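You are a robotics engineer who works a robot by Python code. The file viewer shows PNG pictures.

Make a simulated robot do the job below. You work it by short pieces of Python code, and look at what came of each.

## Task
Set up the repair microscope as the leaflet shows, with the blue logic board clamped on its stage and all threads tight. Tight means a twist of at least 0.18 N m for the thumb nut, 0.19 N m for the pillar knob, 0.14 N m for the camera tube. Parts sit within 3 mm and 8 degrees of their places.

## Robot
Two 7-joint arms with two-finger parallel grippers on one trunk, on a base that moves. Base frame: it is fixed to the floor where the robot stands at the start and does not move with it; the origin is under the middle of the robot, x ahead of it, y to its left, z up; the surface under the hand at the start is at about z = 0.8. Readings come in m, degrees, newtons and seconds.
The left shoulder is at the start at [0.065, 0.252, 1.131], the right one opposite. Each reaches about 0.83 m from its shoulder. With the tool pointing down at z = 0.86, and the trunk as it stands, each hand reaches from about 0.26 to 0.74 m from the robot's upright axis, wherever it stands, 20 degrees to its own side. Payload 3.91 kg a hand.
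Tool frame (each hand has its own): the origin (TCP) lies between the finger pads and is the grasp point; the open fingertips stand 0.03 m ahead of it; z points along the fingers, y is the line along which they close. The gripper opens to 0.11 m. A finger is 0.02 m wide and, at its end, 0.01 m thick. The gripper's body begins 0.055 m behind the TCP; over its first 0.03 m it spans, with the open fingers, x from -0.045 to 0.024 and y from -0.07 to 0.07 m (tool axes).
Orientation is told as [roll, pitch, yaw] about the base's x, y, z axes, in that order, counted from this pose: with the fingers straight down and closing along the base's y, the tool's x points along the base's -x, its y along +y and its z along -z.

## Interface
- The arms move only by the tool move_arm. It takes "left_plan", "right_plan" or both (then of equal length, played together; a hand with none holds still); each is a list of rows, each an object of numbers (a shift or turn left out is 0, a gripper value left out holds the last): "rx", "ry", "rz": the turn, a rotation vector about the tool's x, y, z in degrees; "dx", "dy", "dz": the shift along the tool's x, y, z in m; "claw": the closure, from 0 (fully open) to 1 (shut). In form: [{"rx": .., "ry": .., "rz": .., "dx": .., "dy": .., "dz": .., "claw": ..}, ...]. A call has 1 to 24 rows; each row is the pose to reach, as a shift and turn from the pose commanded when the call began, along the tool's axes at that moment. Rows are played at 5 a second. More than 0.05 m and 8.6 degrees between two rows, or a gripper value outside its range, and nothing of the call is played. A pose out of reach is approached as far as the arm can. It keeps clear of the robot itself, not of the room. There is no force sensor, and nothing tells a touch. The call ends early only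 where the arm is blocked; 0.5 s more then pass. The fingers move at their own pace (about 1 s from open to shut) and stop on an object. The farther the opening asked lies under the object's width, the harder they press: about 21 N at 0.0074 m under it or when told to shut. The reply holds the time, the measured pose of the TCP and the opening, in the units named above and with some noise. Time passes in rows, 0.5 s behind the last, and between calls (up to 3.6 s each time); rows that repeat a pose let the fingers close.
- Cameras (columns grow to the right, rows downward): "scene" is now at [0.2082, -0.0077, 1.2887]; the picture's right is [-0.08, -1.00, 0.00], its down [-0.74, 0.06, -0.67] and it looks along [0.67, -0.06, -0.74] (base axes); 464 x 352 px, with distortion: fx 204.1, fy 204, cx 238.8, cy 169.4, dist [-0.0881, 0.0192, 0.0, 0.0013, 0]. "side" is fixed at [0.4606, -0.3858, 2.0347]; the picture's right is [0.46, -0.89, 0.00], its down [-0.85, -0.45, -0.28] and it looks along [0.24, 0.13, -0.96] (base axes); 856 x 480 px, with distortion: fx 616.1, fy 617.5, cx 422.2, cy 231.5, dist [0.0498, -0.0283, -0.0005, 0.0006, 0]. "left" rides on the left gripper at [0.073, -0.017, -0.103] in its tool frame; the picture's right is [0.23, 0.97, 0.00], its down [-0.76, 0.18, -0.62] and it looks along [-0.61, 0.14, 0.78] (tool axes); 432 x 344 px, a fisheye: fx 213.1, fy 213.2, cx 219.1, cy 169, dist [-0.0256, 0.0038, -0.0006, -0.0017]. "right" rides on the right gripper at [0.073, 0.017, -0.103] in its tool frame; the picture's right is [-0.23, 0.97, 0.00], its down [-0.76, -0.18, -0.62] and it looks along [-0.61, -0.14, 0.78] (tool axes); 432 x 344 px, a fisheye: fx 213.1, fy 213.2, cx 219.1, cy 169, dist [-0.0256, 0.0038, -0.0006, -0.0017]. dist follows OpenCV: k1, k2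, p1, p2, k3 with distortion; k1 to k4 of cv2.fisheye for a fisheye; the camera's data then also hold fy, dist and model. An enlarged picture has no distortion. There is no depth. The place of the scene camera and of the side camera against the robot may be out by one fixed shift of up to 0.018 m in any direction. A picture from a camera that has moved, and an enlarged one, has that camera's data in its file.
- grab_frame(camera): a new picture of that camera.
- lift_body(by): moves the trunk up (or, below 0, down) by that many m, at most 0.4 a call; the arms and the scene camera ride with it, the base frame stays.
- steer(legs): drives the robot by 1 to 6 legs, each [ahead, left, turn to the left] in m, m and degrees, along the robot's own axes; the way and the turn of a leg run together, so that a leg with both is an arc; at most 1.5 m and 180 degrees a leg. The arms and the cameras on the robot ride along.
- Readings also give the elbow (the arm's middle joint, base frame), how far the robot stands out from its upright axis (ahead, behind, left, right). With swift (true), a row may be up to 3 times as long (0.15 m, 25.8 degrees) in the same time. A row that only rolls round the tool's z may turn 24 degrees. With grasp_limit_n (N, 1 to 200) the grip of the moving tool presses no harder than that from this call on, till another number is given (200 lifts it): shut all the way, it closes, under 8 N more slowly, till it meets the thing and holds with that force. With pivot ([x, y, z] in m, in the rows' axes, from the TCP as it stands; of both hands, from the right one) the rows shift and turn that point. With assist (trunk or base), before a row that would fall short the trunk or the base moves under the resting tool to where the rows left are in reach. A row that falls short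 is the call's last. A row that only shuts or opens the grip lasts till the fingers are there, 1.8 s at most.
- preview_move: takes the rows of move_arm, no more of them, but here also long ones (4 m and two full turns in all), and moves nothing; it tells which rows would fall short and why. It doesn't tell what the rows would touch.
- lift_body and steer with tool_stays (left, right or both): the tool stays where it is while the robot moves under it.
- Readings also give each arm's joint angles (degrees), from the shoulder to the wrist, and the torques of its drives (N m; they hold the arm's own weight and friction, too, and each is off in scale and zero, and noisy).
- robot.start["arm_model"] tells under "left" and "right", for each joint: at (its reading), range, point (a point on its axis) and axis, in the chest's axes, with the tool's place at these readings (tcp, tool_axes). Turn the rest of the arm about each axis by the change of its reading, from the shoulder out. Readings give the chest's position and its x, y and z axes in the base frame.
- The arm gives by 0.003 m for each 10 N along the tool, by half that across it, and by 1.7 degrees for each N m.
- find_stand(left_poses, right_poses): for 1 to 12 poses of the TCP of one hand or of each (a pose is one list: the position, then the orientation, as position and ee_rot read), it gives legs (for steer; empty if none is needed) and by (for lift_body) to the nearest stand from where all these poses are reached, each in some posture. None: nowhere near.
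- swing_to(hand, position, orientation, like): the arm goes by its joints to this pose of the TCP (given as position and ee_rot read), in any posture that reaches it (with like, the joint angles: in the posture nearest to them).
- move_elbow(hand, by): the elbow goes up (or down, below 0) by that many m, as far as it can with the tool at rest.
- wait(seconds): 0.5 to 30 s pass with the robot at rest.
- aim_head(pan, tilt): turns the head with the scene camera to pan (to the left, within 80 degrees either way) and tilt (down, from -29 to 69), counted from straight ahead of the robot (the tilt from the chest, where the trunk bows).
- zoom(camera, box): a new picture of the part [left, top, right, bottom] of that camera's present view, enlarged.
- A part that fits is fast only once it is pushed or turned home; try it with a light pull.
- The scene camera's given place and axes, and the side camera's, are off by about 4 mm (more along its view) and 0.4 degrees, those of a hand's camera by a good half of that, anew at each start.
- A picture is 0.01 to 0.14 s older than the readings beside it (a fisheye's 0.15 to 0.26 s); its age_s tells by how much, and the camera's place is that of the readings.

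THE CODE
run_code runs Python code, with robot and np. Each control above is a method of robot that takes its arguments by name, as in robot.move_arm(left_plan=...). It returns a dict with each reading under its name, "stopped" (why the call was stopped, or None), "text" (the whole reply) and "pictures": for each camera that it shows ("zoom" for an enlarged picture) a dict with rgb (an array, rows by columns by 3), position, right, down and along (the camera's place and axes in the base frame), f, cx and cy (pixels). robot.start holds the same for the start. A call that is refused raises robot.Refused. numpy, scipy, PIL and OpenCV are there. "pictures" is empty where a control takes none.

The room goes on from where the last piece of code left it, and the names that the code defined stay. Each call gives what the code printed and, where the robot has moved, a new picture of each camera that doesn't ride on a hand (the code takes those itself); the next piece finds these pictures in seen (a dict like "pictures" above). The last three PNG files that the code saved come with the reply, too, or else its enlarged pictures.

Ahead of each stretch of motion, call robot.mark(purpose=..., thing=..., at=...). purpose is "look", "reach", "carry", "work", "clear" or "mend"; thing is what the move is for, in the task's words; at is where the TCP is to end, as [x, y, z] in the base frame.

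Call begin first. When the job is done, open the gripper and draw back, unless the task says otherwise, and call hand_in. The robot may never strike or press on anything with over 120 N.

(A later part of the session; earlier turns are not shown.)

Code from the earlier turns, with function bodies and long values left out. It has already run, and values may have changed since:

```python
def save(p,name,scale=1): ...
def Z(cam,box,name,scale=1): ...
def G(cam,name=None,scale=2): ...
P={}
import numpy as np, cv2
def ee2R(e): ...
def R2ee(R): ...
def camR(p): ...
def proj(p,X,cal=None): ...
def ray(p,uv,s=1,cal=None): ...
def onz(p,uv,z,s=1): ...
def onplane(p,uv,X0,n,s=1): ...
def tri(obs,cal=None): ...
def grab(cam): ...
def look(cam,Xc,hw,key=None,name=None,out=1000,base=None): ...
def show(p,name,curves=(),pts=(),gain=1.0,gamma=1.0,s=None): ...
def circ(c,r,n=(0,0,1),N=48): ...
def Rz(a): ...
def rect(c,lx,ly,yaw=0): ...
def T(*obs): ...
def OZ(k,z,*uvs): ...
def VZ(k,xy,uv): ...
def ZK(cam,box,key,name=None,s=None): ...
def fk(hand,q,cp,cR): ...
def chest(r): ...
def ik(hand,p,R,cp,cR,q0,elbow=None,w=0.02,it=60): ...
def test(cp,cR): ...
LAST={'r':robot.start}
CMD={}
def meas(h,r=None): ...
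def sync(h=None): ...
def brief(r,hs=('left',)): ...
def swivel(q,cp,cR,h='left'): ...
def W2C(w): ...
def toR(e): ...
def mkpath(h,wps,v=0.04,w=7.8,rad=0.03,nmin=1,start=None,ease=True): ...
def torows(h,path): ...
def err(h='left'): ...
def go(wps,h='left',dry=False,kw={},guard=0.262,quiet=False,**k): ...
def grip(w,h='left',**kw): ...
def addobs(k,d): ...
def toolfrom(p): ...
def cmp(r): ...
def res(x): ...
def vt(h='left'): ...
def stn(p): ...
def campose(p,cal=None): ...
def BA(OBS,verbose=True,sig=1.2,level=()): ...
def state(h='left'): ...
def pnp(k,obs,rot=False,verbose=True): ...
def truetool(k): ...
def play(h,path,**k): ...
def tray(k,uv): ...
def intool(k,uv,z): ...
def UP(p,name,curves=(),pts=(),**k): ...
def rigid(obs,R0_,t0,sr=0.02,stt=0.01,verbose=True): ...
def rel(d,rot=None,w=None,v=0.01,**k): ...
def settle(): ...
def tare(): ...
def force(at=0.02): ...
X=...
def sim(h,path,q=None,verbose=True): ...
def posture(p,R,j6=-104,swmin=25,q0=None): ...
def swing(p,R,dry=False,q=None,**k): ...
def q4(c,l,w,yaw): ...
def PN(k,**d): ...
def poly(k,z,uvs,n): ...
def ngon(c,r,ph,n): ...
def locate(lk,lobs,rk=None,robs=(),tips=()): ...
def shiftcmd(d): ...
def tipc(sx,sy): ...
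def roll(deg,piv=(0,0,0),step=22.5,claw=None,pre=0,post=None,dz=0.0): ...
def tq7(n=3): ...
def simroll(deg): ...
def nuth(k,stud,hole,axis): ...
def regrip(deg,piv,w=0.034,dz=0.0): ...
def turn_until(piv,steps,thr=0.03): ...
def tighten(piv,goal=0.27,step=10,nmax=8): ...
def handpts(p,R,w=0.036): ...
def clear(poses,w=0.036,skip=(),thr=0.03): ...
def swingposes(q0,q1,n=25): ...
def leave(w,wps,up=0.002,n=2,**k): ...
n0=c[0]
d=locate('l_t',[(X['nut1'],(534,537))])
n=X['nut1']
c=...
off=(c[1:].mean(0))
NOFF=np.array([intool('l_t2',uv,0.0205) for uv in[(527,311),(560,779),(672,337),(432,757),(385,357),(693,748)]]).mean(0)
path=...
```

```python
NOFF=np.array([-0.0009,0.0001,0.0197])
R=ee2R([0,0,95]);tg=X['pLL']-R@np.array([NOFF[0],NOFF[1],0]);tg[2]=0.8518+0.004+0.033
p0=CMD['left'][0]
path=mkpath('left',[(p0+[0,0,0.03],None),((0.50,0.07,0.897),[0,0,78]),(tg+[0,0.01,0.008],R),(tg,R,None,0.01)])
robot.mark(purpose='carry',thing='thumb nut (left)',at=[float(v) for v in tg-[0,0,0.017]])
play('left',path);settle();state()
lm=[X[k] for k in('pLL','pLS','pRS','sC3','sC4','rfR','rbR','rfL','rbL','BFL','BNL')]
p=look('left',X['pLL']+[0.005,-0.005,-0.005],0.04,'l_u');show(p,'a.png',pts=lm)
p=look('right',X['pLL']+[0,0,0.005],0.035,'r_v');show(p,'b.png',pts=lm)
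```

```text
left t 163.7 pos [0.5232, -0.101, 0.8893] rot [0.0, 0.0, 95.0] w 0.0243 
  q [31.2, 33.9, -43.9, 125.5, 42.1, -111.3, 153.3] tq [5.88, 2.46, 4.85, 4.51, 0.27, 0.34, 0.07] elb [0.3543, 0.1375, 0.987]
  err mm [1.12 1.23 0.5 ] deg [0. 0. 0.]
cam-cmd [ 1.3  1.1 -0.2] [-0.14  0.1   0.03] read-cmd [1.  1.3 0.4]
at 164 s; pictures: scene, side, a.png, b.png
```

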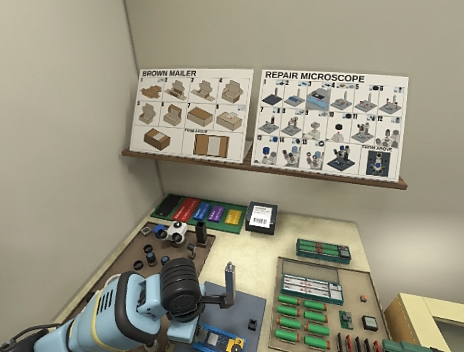

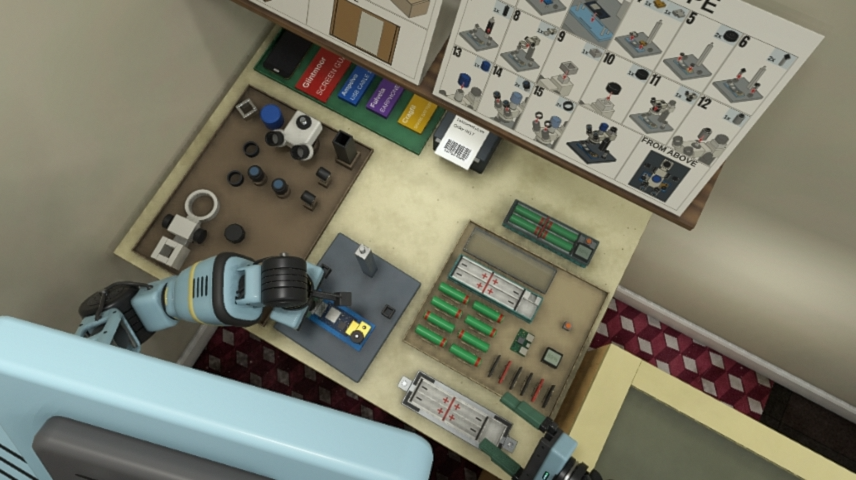

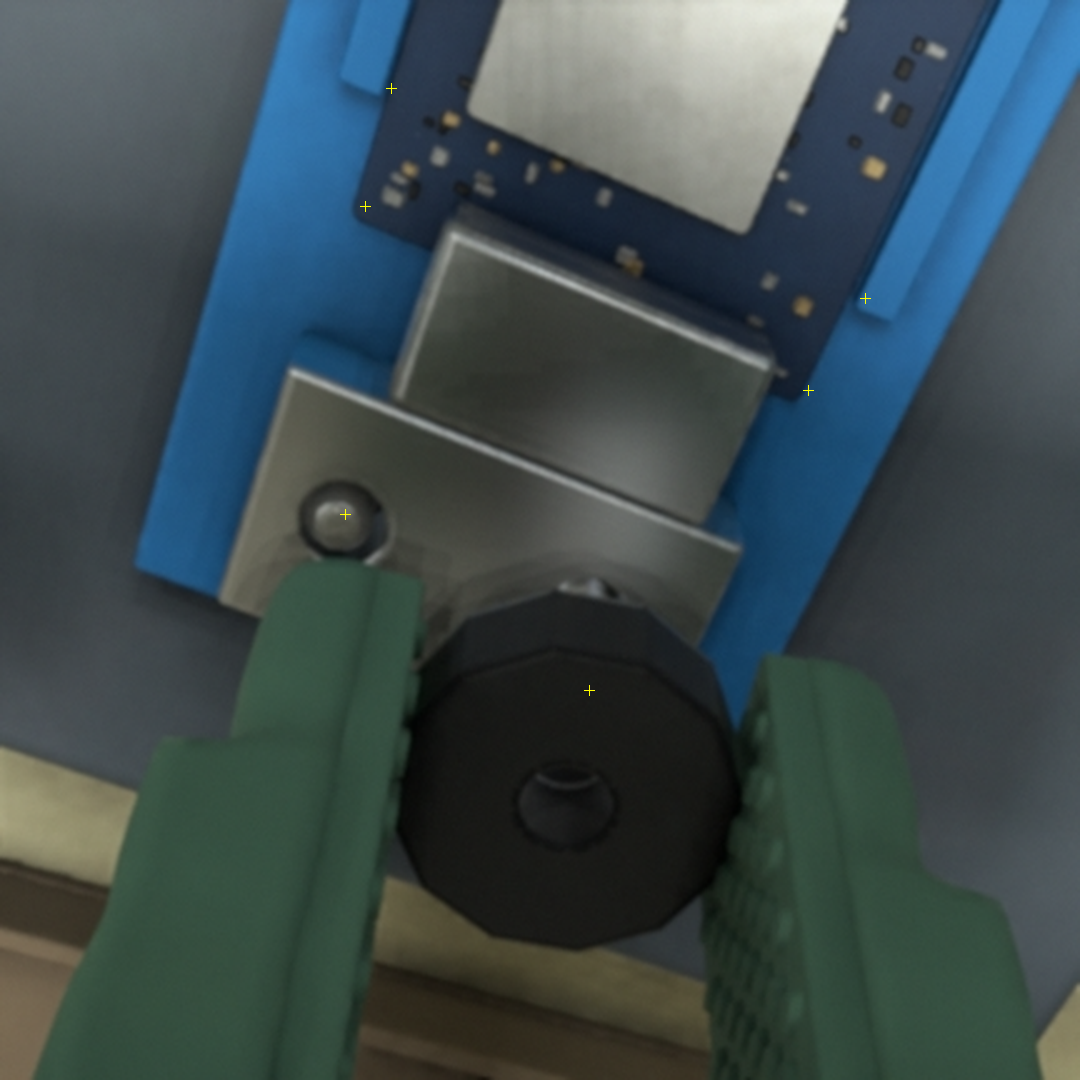

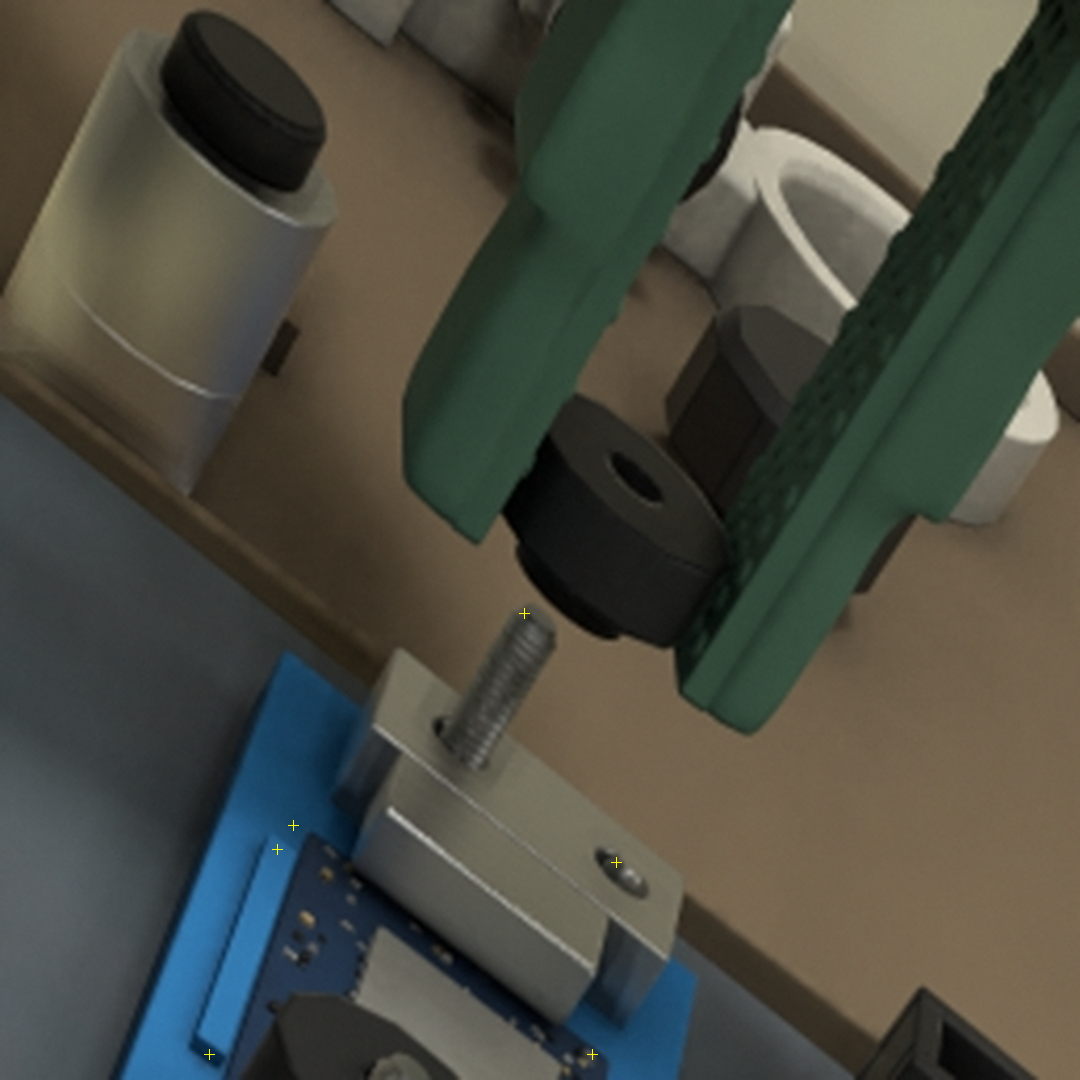

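```python
d=locate('l_u',[(X['pLS'],(337,520)),(X['rbL'],(383,96)),(X['rfL'],(859,306))],'r_v',[(X['pLL'],(537,618)),(X['pLS'],(628,868))],[(NOFF,(637,476))])
print(intool('l_u',(566,803),0.0197))
a,b=truetool('l_u');nc=a+b@NOFF;print('nut top',nc,(nc-X['pLL'])*1000)
show(P['r_v'],'b.png',[circ(nc,0.0032),circ(nc,0.0129),circ(nc-[0,0,0.0129],0.007),np.array([nc,nc-[0,0,0.035]])],pts=[X['pLL']],gamma=0.6)
```

```text
true tool [ 0.523  -0.1019  0.8889] minus cmd [0.9  0.33 0.05] adj [-0.4 -0.8  0.3 -1.4  0.3 -0.5] res [-0.2 -0.4  0.1  1.   0.4  0.5  0.  -0.8 -0.3 -0.7  0.2 -0.2  0.4  0.5  0.5 -0.2 -1.4 -0.4]
[-0.0004 -0.      0.0197]
nut top [ 0.5228 -0.1011  0.8691] [ 0.8621  0.2802 17.399 ]
at 164 s; pictures: b.png
```

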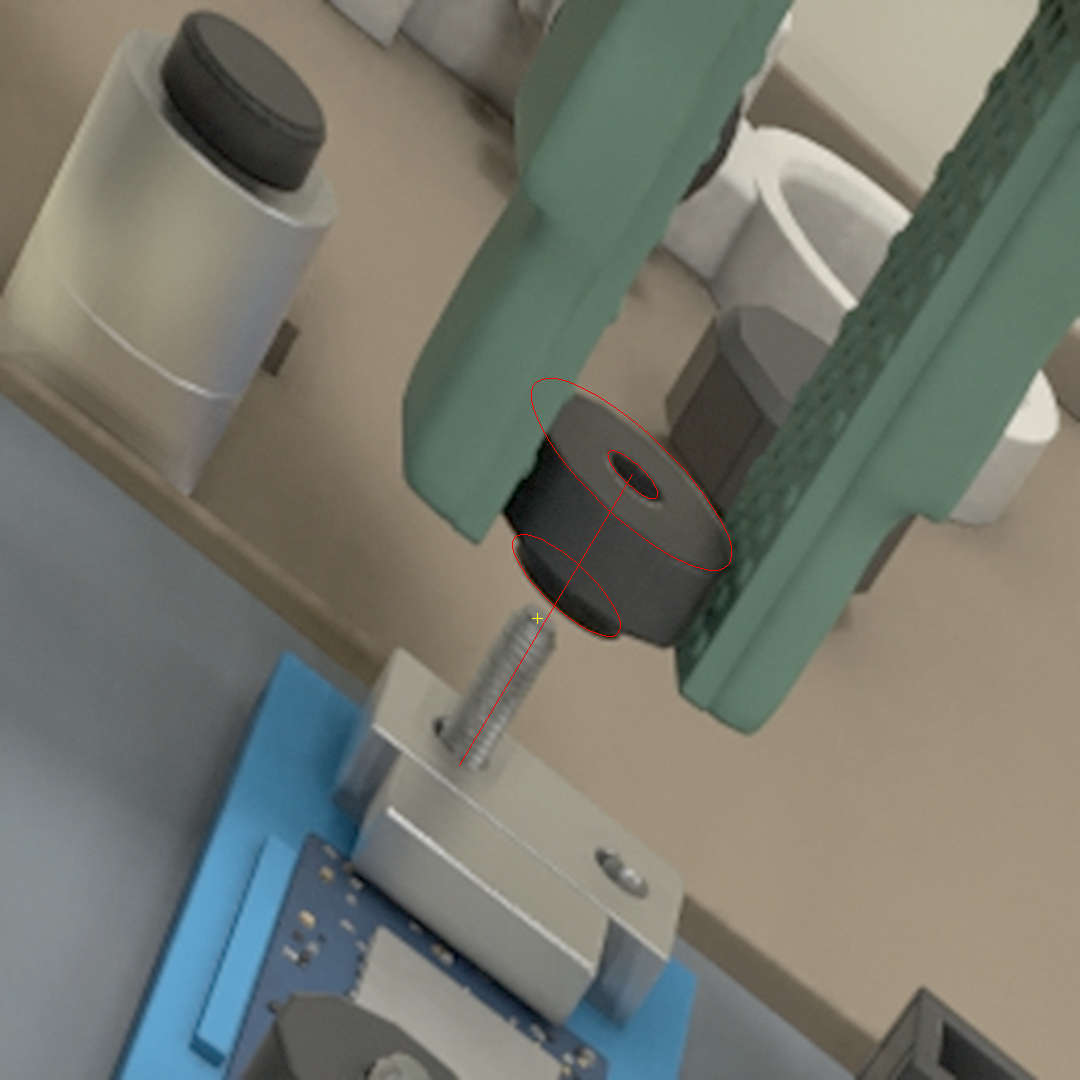

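```python
shiftcmd(d);tare()
p0,R=CMD['left']
go([(p0+[-0.0009,-0.0001,-0.002],None,None,0.003),(p0+[-0.0009,-0.0001,-0.009],None,None,0.004)],rad=0.001);force()
```

```text
left t 165.4 pos [0.5209, -0.1009, 0.8794] rot [0.0, 0.0, 94.9] w 0.0243 
  q [30.2, 34.0, -44.5, 124.7, 40.9, -109.8, 152.8] tq [5.63, 3.32, 4.55, 4.61, 0.38, 0.26, 0.07] elb [0.3451, 0.1403, 0.9864]
  err mm [-1.18  1.1  -0.45] deg [ 0.   0.  -0.1]
  hand pushes with F [-0.4 -0.2 -1.3] M [-0.01 -0.04 -0.06] dtq [-0.52  0.02 -0.44 -0.16  0.08  0.02 -0.06]
at 165 s; pictures: scene, side
```

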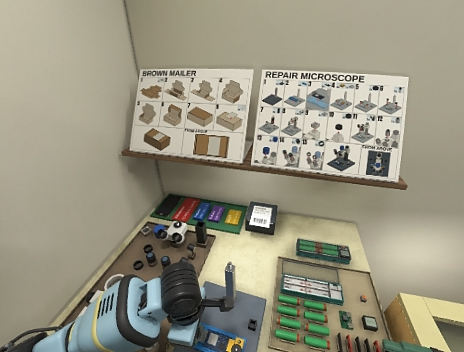

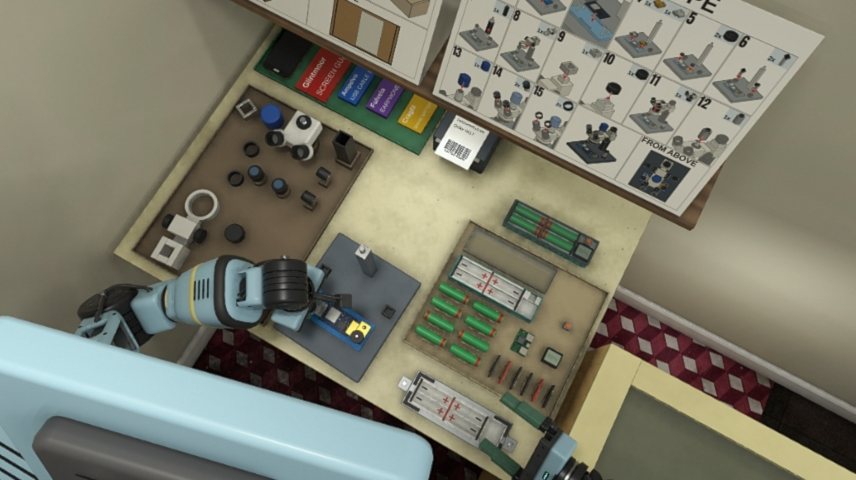

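```python
rel([0,0,-9],v=0.004);force()
p=look('left',X['pLL']+[0.0,0,-0.003],0.03,'l_v');show(p,'a.png',pts=lm,gamma=0.7)
p=look('right',X['pLL']+[0,0,-0.005],0.03,'r_w');show(p,'b.png',pts=lm,gamma=0.7)
```

```text
left t 166.3 pos [0.5236, -0.1021, 0.8728] rot [0.0, 0.0, 95.0] w 0.0243 
  q [29.7, 34.0, -44.7, 123.9, 40.2, -108.8, 152.3] tq [3.12, 2.87, 3.11, 3.24, 0.53, 0.45, 0.09] elb [0.3462, 0.1371, 0.9859]
  err mm [ 1.52 -0.1   1.95] deg [0. 0. 0.]
  hand pushes with F [-0.7 -1.8 -8.5] M [ 0.05 -0.06 -0.04] dtq [-3.03 -0.43 -1.88 -1.53  0.23  0.21 -0.04]
at 166 s; pictures: scene, side, a.png, b.png
```

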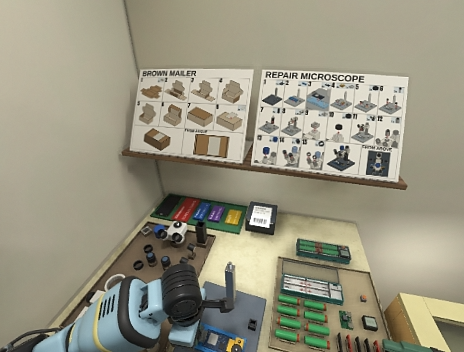

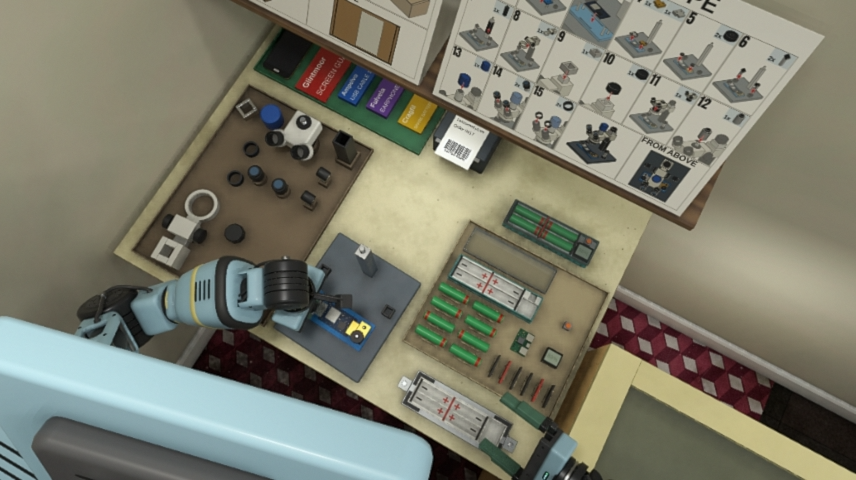

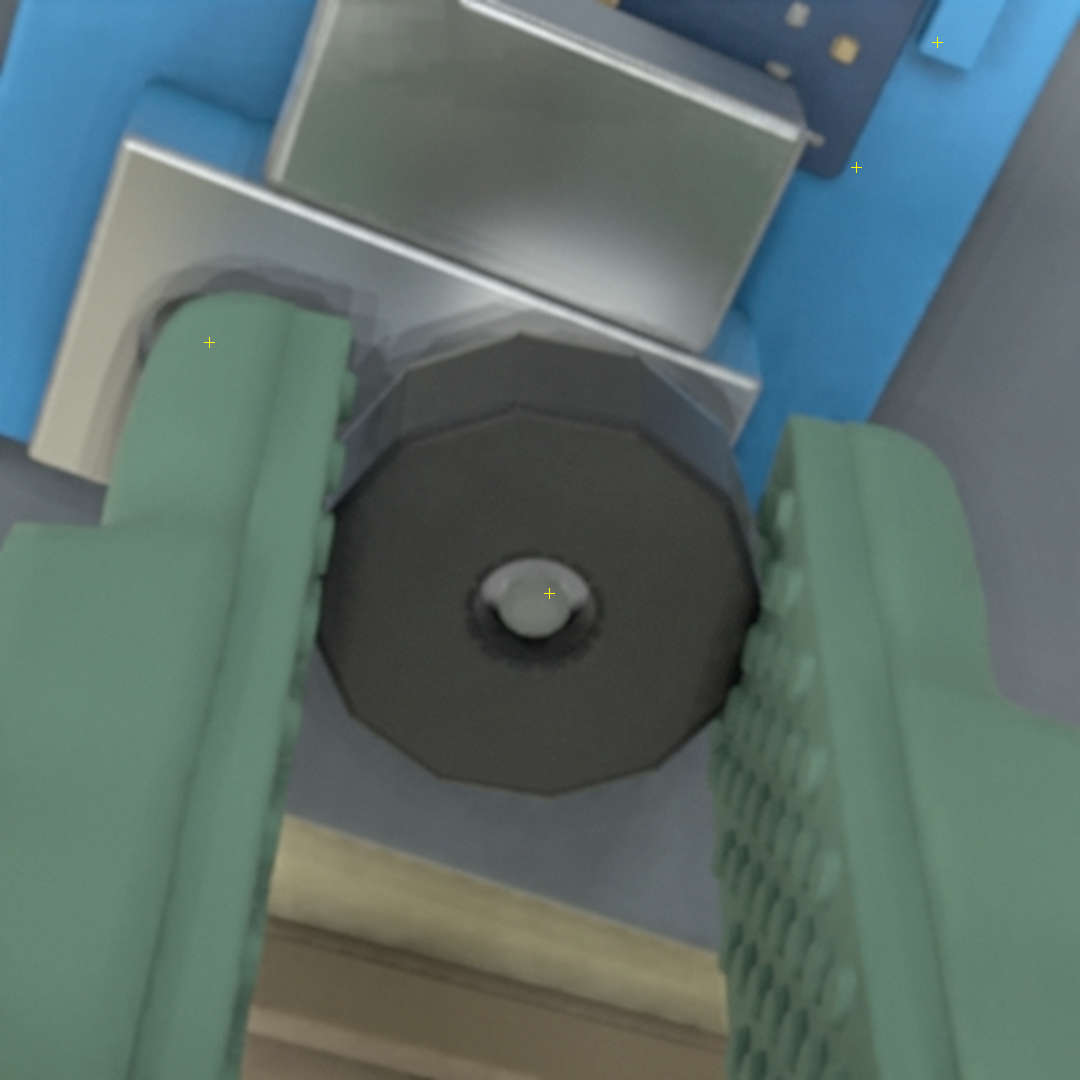

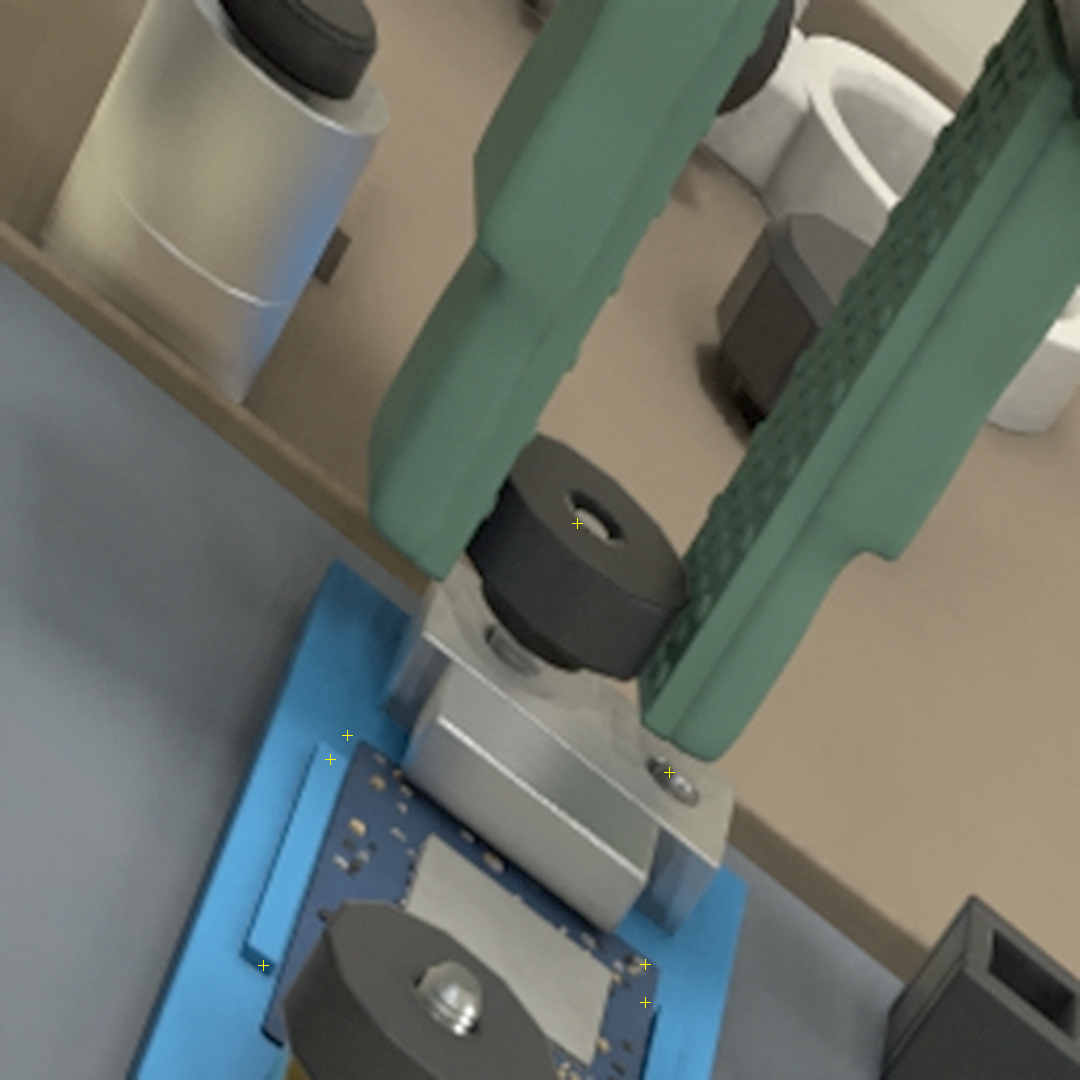

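```python
print(intool('l_v',(535,607),0.0195));PIV=(-0.0006,0.0)
simroll(320)
p0,R=CMD['left'];clear([(p0,R@Rz(a)) for a in range(0,330,10)],w=0.034,skip=('pLL',),thr=0.04)
print(robot.preview_move(left_plan=[dict(rz=float(a)) for a in np.linspace(22.5,320,15)])['text'])
robot.mark(purpose='work',thing='thumb nut (left)',at=[float(v) for v in p0])
r=roll(320,PIV,step=23.0);print(r['left_joint angles'],r['left_elbow']);force()
```

```text
[-0.0003  0.      0.0195]
sim left rows 23 err 0.0000 elbow ymax 0.191 zmin 0.998 end [0.465 0.186 1.155] q [  80.   45. -105.  124.   61.  -75. -141.] j6 -106..-75 j7 -141..155 j2min 36
clearance {'pillar': (0.0122, 32)}
every row is in reach
roll 320 t 169.5 pos [0.5225, -0.1021, 0.8727] yaw 135.4 w 0.0243 j7 -141.6 tq7 0.07 err [ 0.  -0.3  1.8] [0.14 0.   0.4 ]
[78.1, 45.8, -101.5, 123.9, 61.0, -77.1, -141.6] [0.4623, 0.1884, 1.1463]
  hand pushes with F [ 6.7 -5.1 -2.7] M [ 0.42  0.99 -0.05] dtq [ 2.13 -2.81  1.18 -2.02 -0.18  0.66 -0.06]
at 170 s; pictures: scene, side
```

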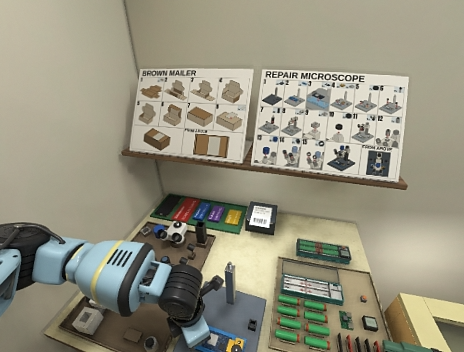

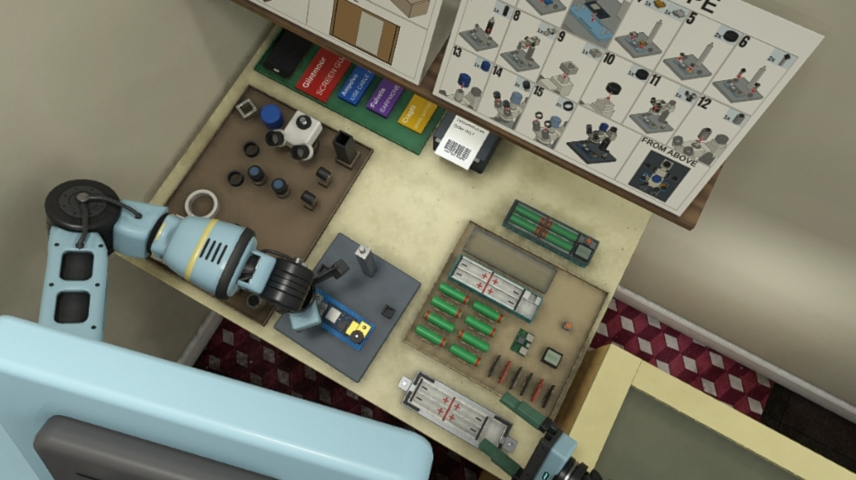

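```python
regrip(330,PIV);roll(330,PIV,step=23.6);TOT=650
p=look('left',X['pLL']+[0.0,0,-0.003],0.025,'l_w','a.png')
p=look('right',X['pLL']+[0,0,-0.005],0.03,'r_x');show(p,'b.png',pts=lm,gamma=0.7)
```

```text
roll -330 t 173.7 pos [0.5218, -0.102, 0.8717] yaw 105.3 w 0.0245 j7 161.3 tq7 0.06 err [-0.4 -0.   0.8] [-0.08  0.29  0.3 ]
roll 330 t 176.9 pos [0.5226, -0.1018, 0.8689] yaw 135.0 w 0.0245 j7 -141.8 tq7 0.05 err [ 0.1  0.  -2. ] [ 0.   -0.14  0.  ]
at 177 s; pictures: scene, side, a.png, b.png
```

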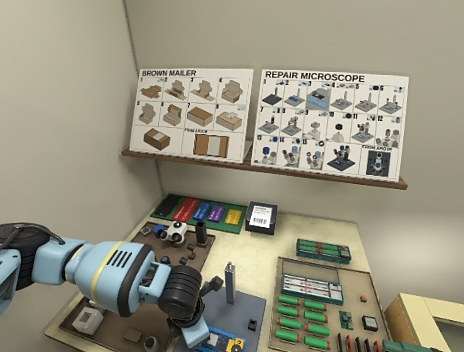

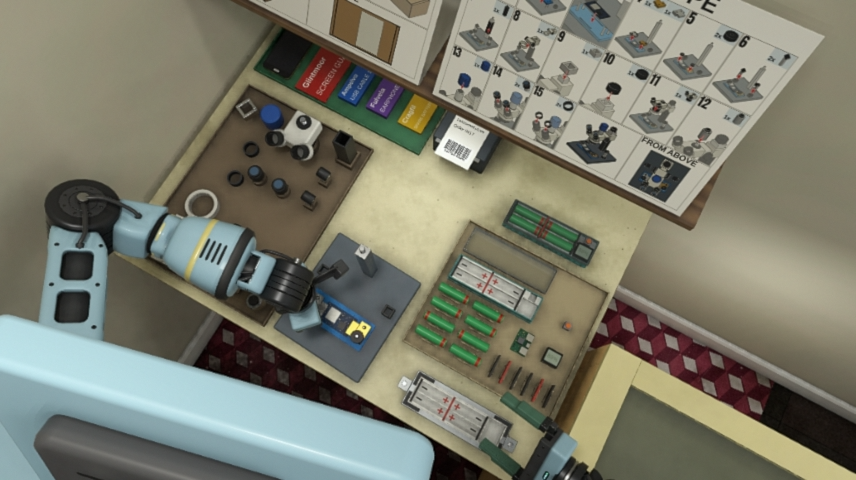

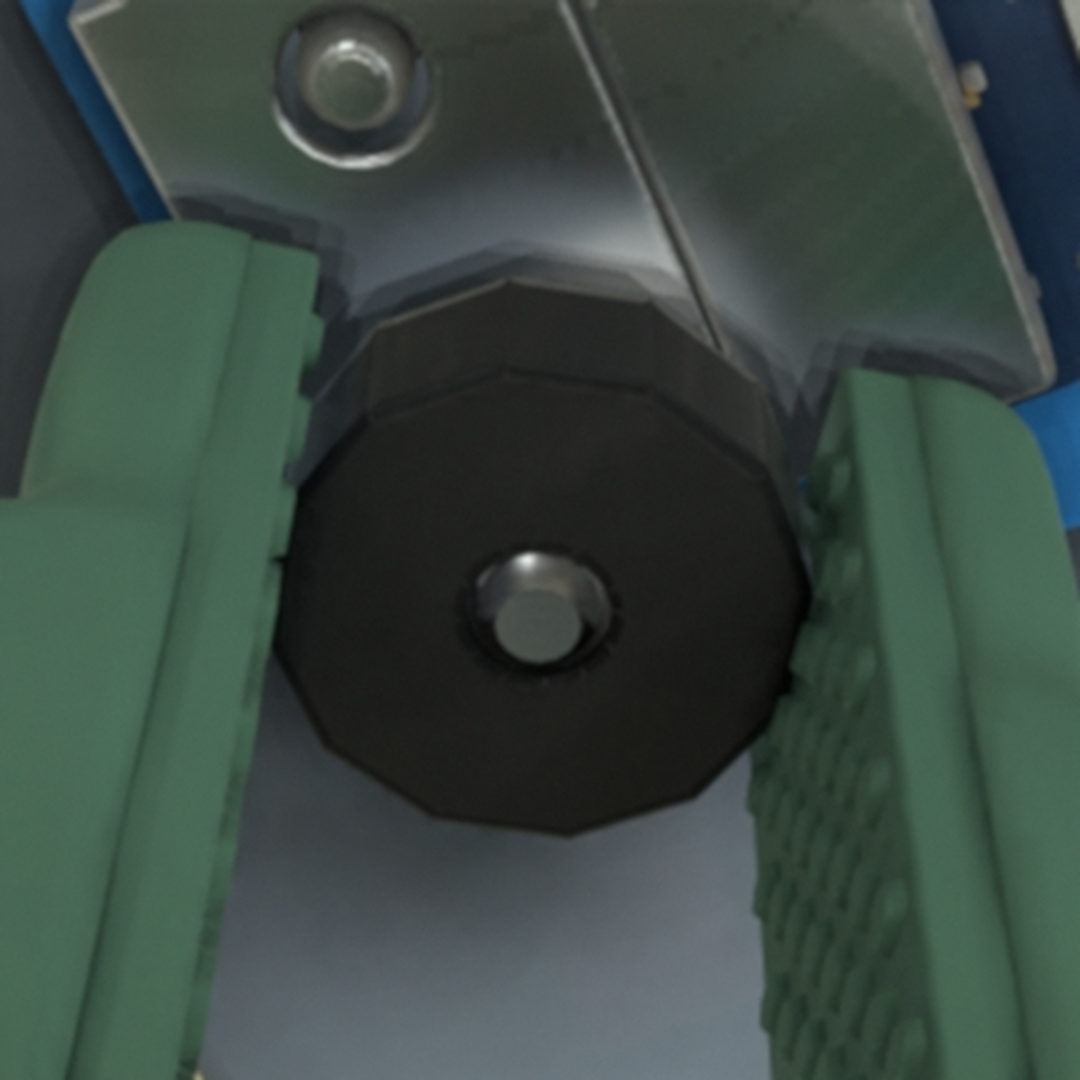

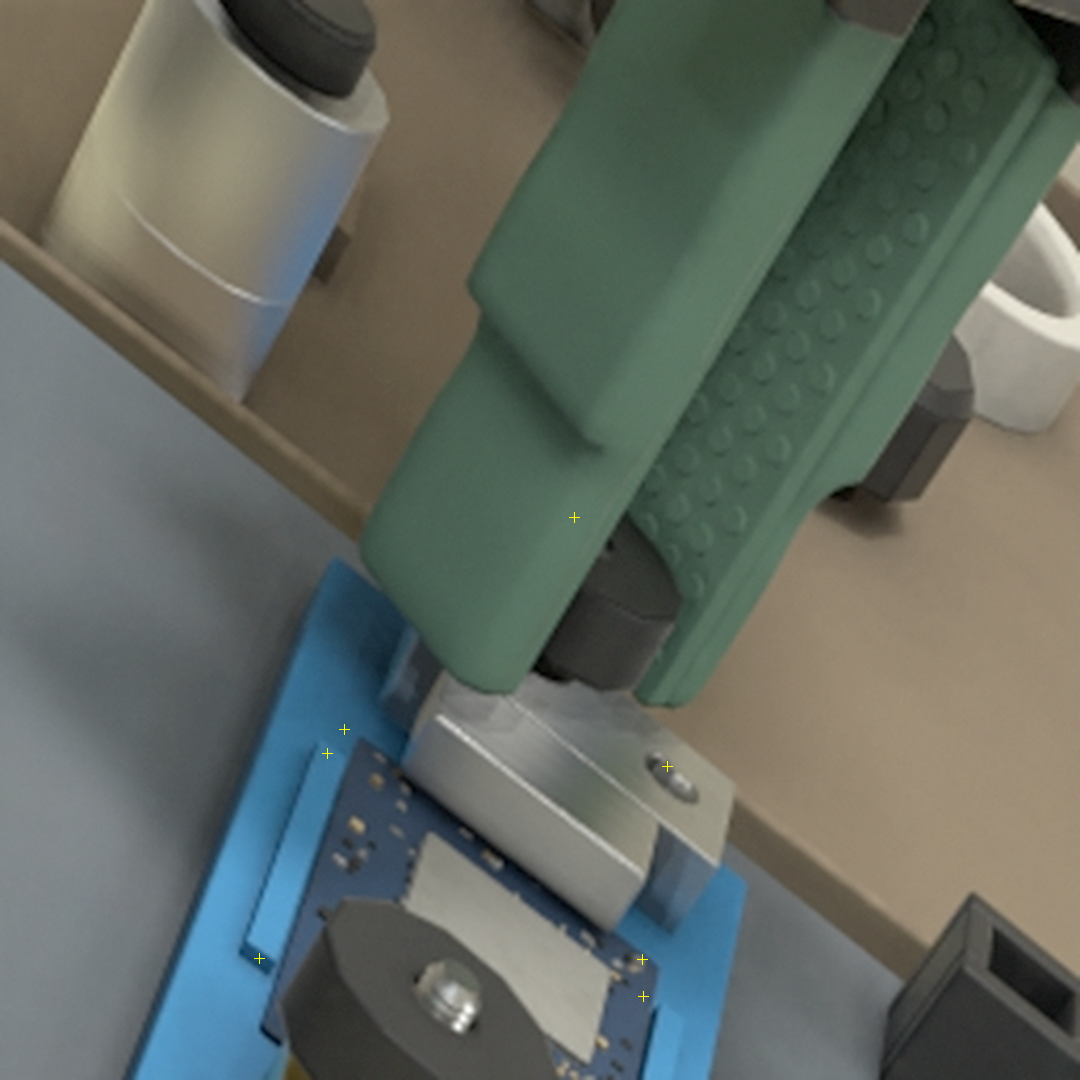

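```python
for i in range(2):
    regrip(330,PIV);r=roll(330,PIV,step=23.6);TOT+=330
    if r['left_joint torques'][6]<-0.06: break
print(TOT)
p=look('left',X['pLL']+[0.0,0,-0.003],0.025,'l_w2','a.png')
```

```text
roll -330 t 181.3 pos [0.5225, -0.1018, 0.8711] yaw 105.2 w 0.0249 j7 161.8 tq7 0.06 err [0.3 0.2 0.2] [ 0.12 -0.07  0.2 ]
roll 330 t 184.5 pos [0.523, -0.1009, 0.8701] yaw 135.0 w 0.0248 j7 -141.8 tq7 0.05 err [ 0.5  0.9 -0.8] [ 0.28  0.   -0.  ]
roll -330 t 188.7 pos [0.5219, -0.1008, 0.8724] yaw 104.9 w 0.025 j7 162.2 tq7 0.06 err [-0.3  1.2  1.5] [-0.07 -0.12 -0.1 ]
roll 330 t 191.9 pos [0.5222, -0.1005, 0.871] yaw 135.0 w 0.025 j7 -141.6 tq7 0.07 err [-0.3  1.3  0.1] [-0.21 -0.07 -0.  ]
1310
at 192 s; pictures: scene, side, a.png
```

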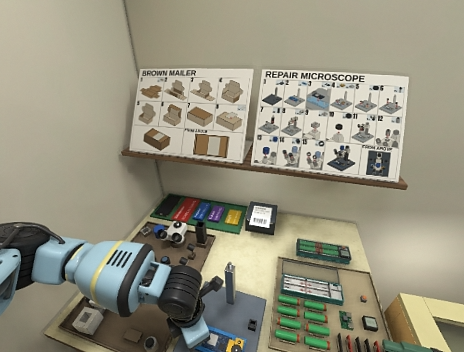

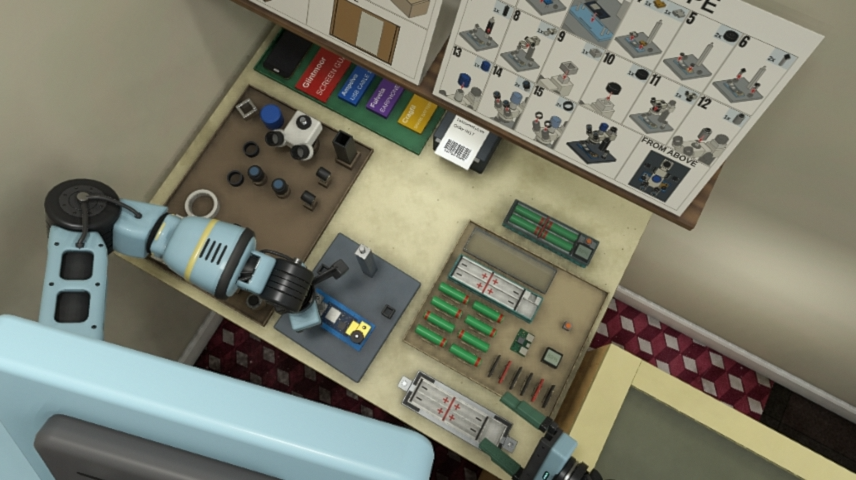

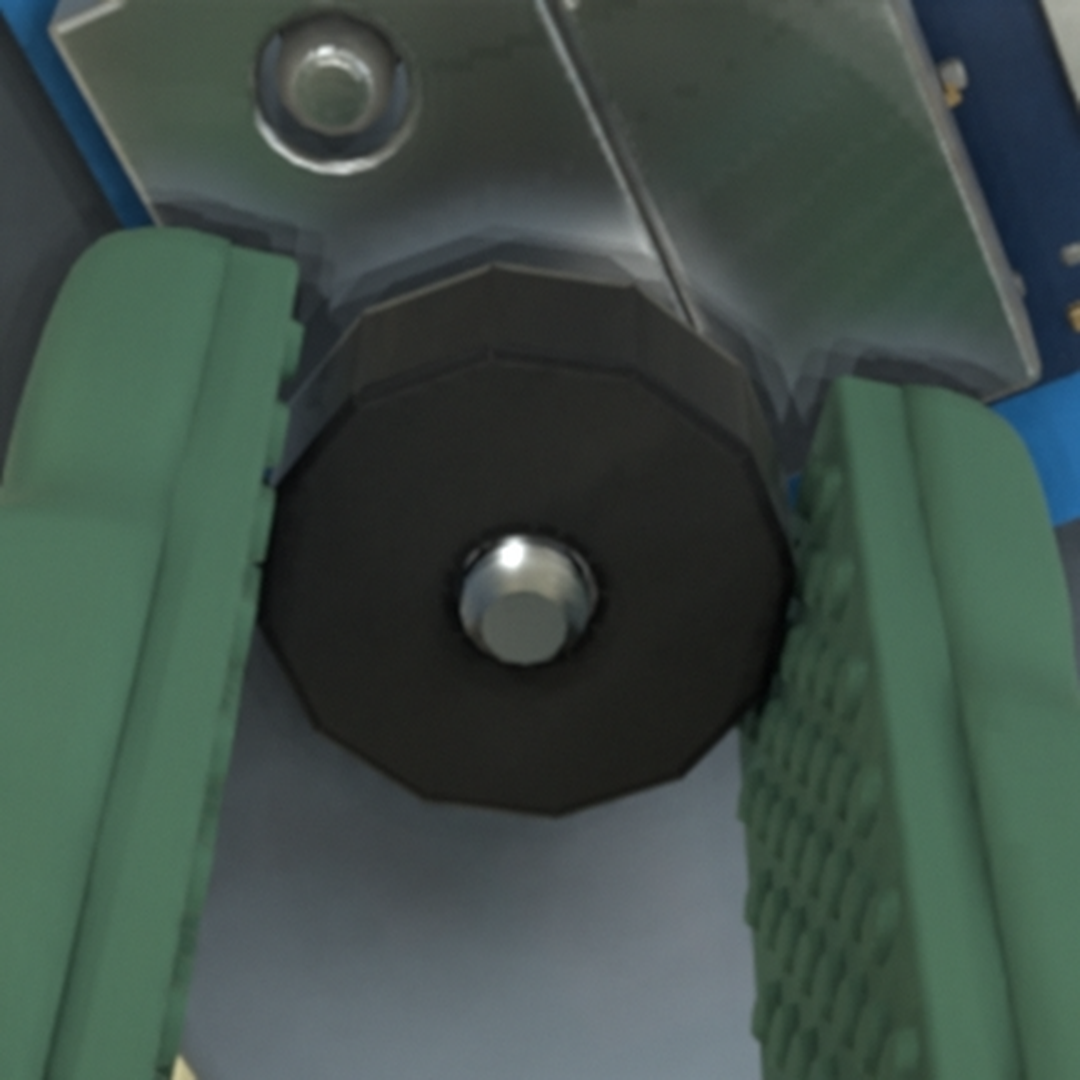

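```python
regrip(330,PIV)
def turn_tight(piv,first,step=20,nmax=9,thr=-0.15):
    tot=0
    for s in [first]+[step]*nmax:
        if LAST['r']['left_joint angles'][6]-s<-168: print('wrist at its end');return tot,False
        r=roll(s,piv,step=23.6);tot+=s
        if r['left_joint torques'][6]<thr: return tot,True
    return tot,False
t,ok=turn_tight(PIV,141,step=22,nmax=7);print(t,ok)
p=look('left',X['pLL']+[0.0,0,-0.003],0.025,'l_w3','a.png')
```

```text
roll -330 t 196.1 pos [0.5223, -0.101, 0.8714] yaw 105.2 w 0.0251 j7 162.2 tq7 0.04 err [0.1 1.  0.5] [-0.07 -0.12  0.2 ]
roll 141 t 197.8 pos [0.5218, -0.1003, 0.871] yaw -35.8 w 0.0251 j7 37.1 tq7 -0.06 err [0.3 0.8 0.1] [ 0.02 -0.14  0.2 ]
roll 22 t 198.4 pos [0.5215, -0.0994, 0.8705] yaw -57.7 w 0.0251 j7 16.5 tq7 -0.09 err [-0.2  1.5 -0.4] [ 0.02 -0.22  0.3 ]
roll 22 t 199.1 pos [0.522, -0.1002, 0.8709] yaw -79.4 w 0.024 j7 -3.5 tq7 -0.17 err [0.1 0.6 0. ] [ 0.12 -0.08  0.6 ]
185 True
at 199 s; pictures: scene, side, a.png
```

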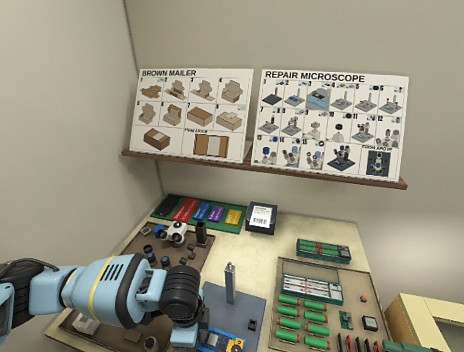

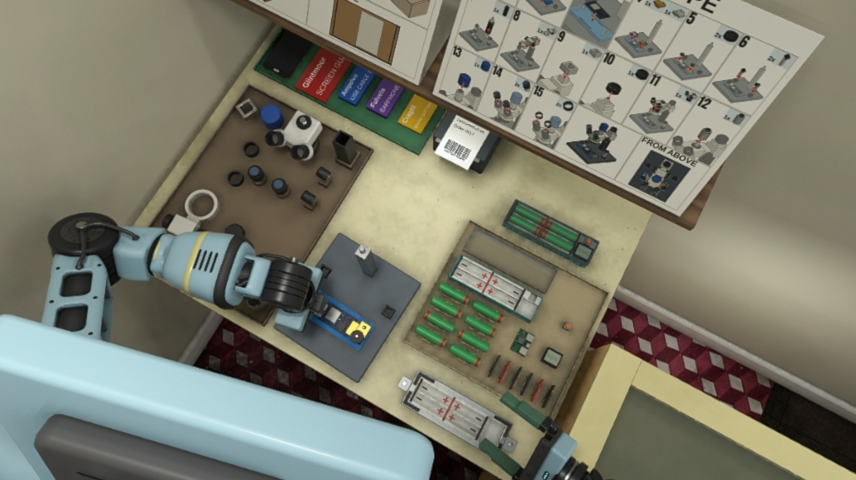

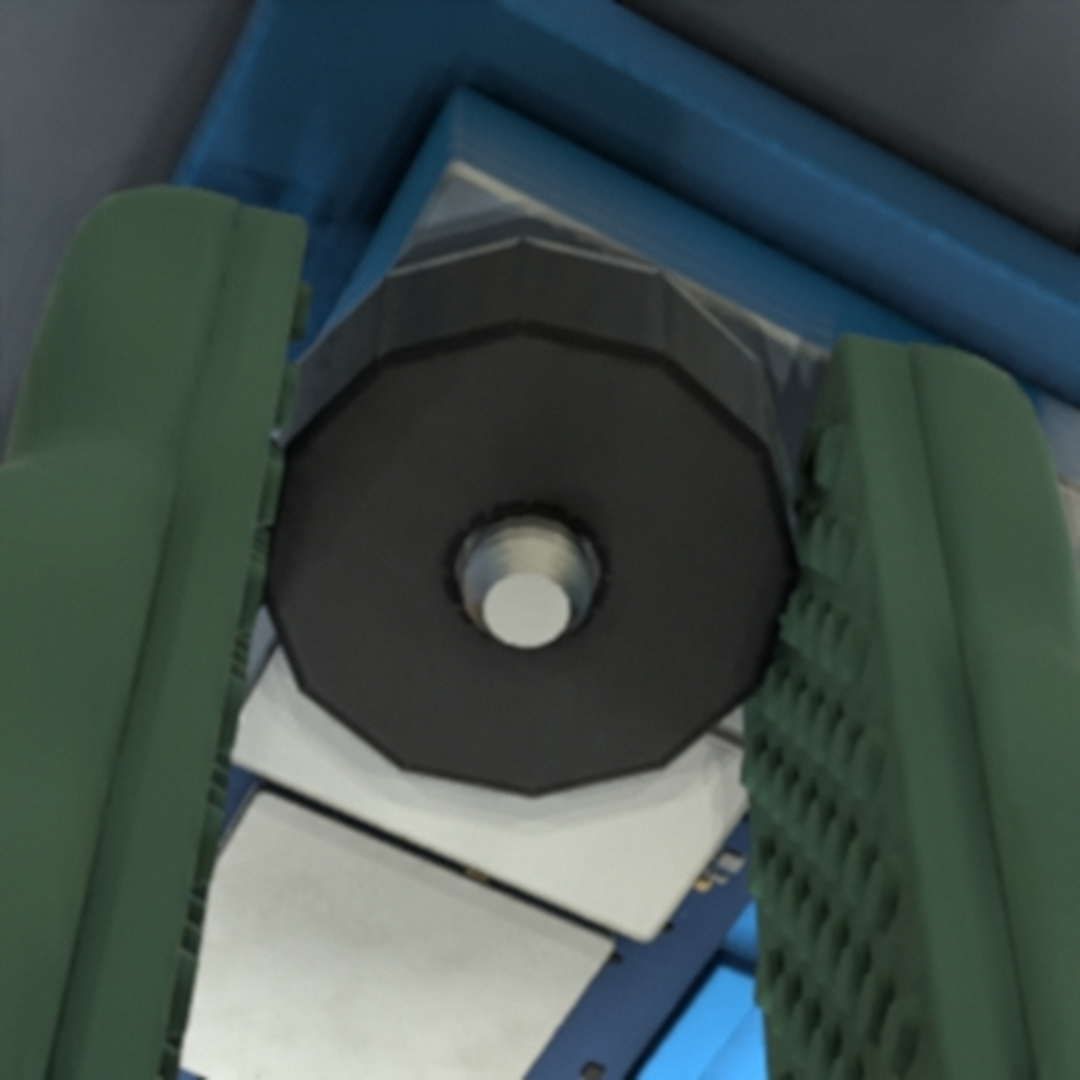

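```python
r=roll(10,PIV);print(tq7(1))
p=look('left',X['pLL']+[0.0,0,-0.003],0.025,'l_w4','a.png')
p=look('side',(0.735,0.008,0.84),0.06,'sd_lamp','b.png')
p=look('right',(0.735,0.008,0.84),0.065,'r_lamp');UP(p,'c.png',gamma=0.7)
```

```text
roll 10 t 199.8 pos [0.5222, -0.1003, 0.8709] yaw -89.6 w 0.0244 j7 -13.1 tq7 -0.26 err [0.2 0.5 0. ] [0.2 0.  0.4]
[-0.18]
at 200 s; pictures: scene, side, a.png, b.png, c.png
```

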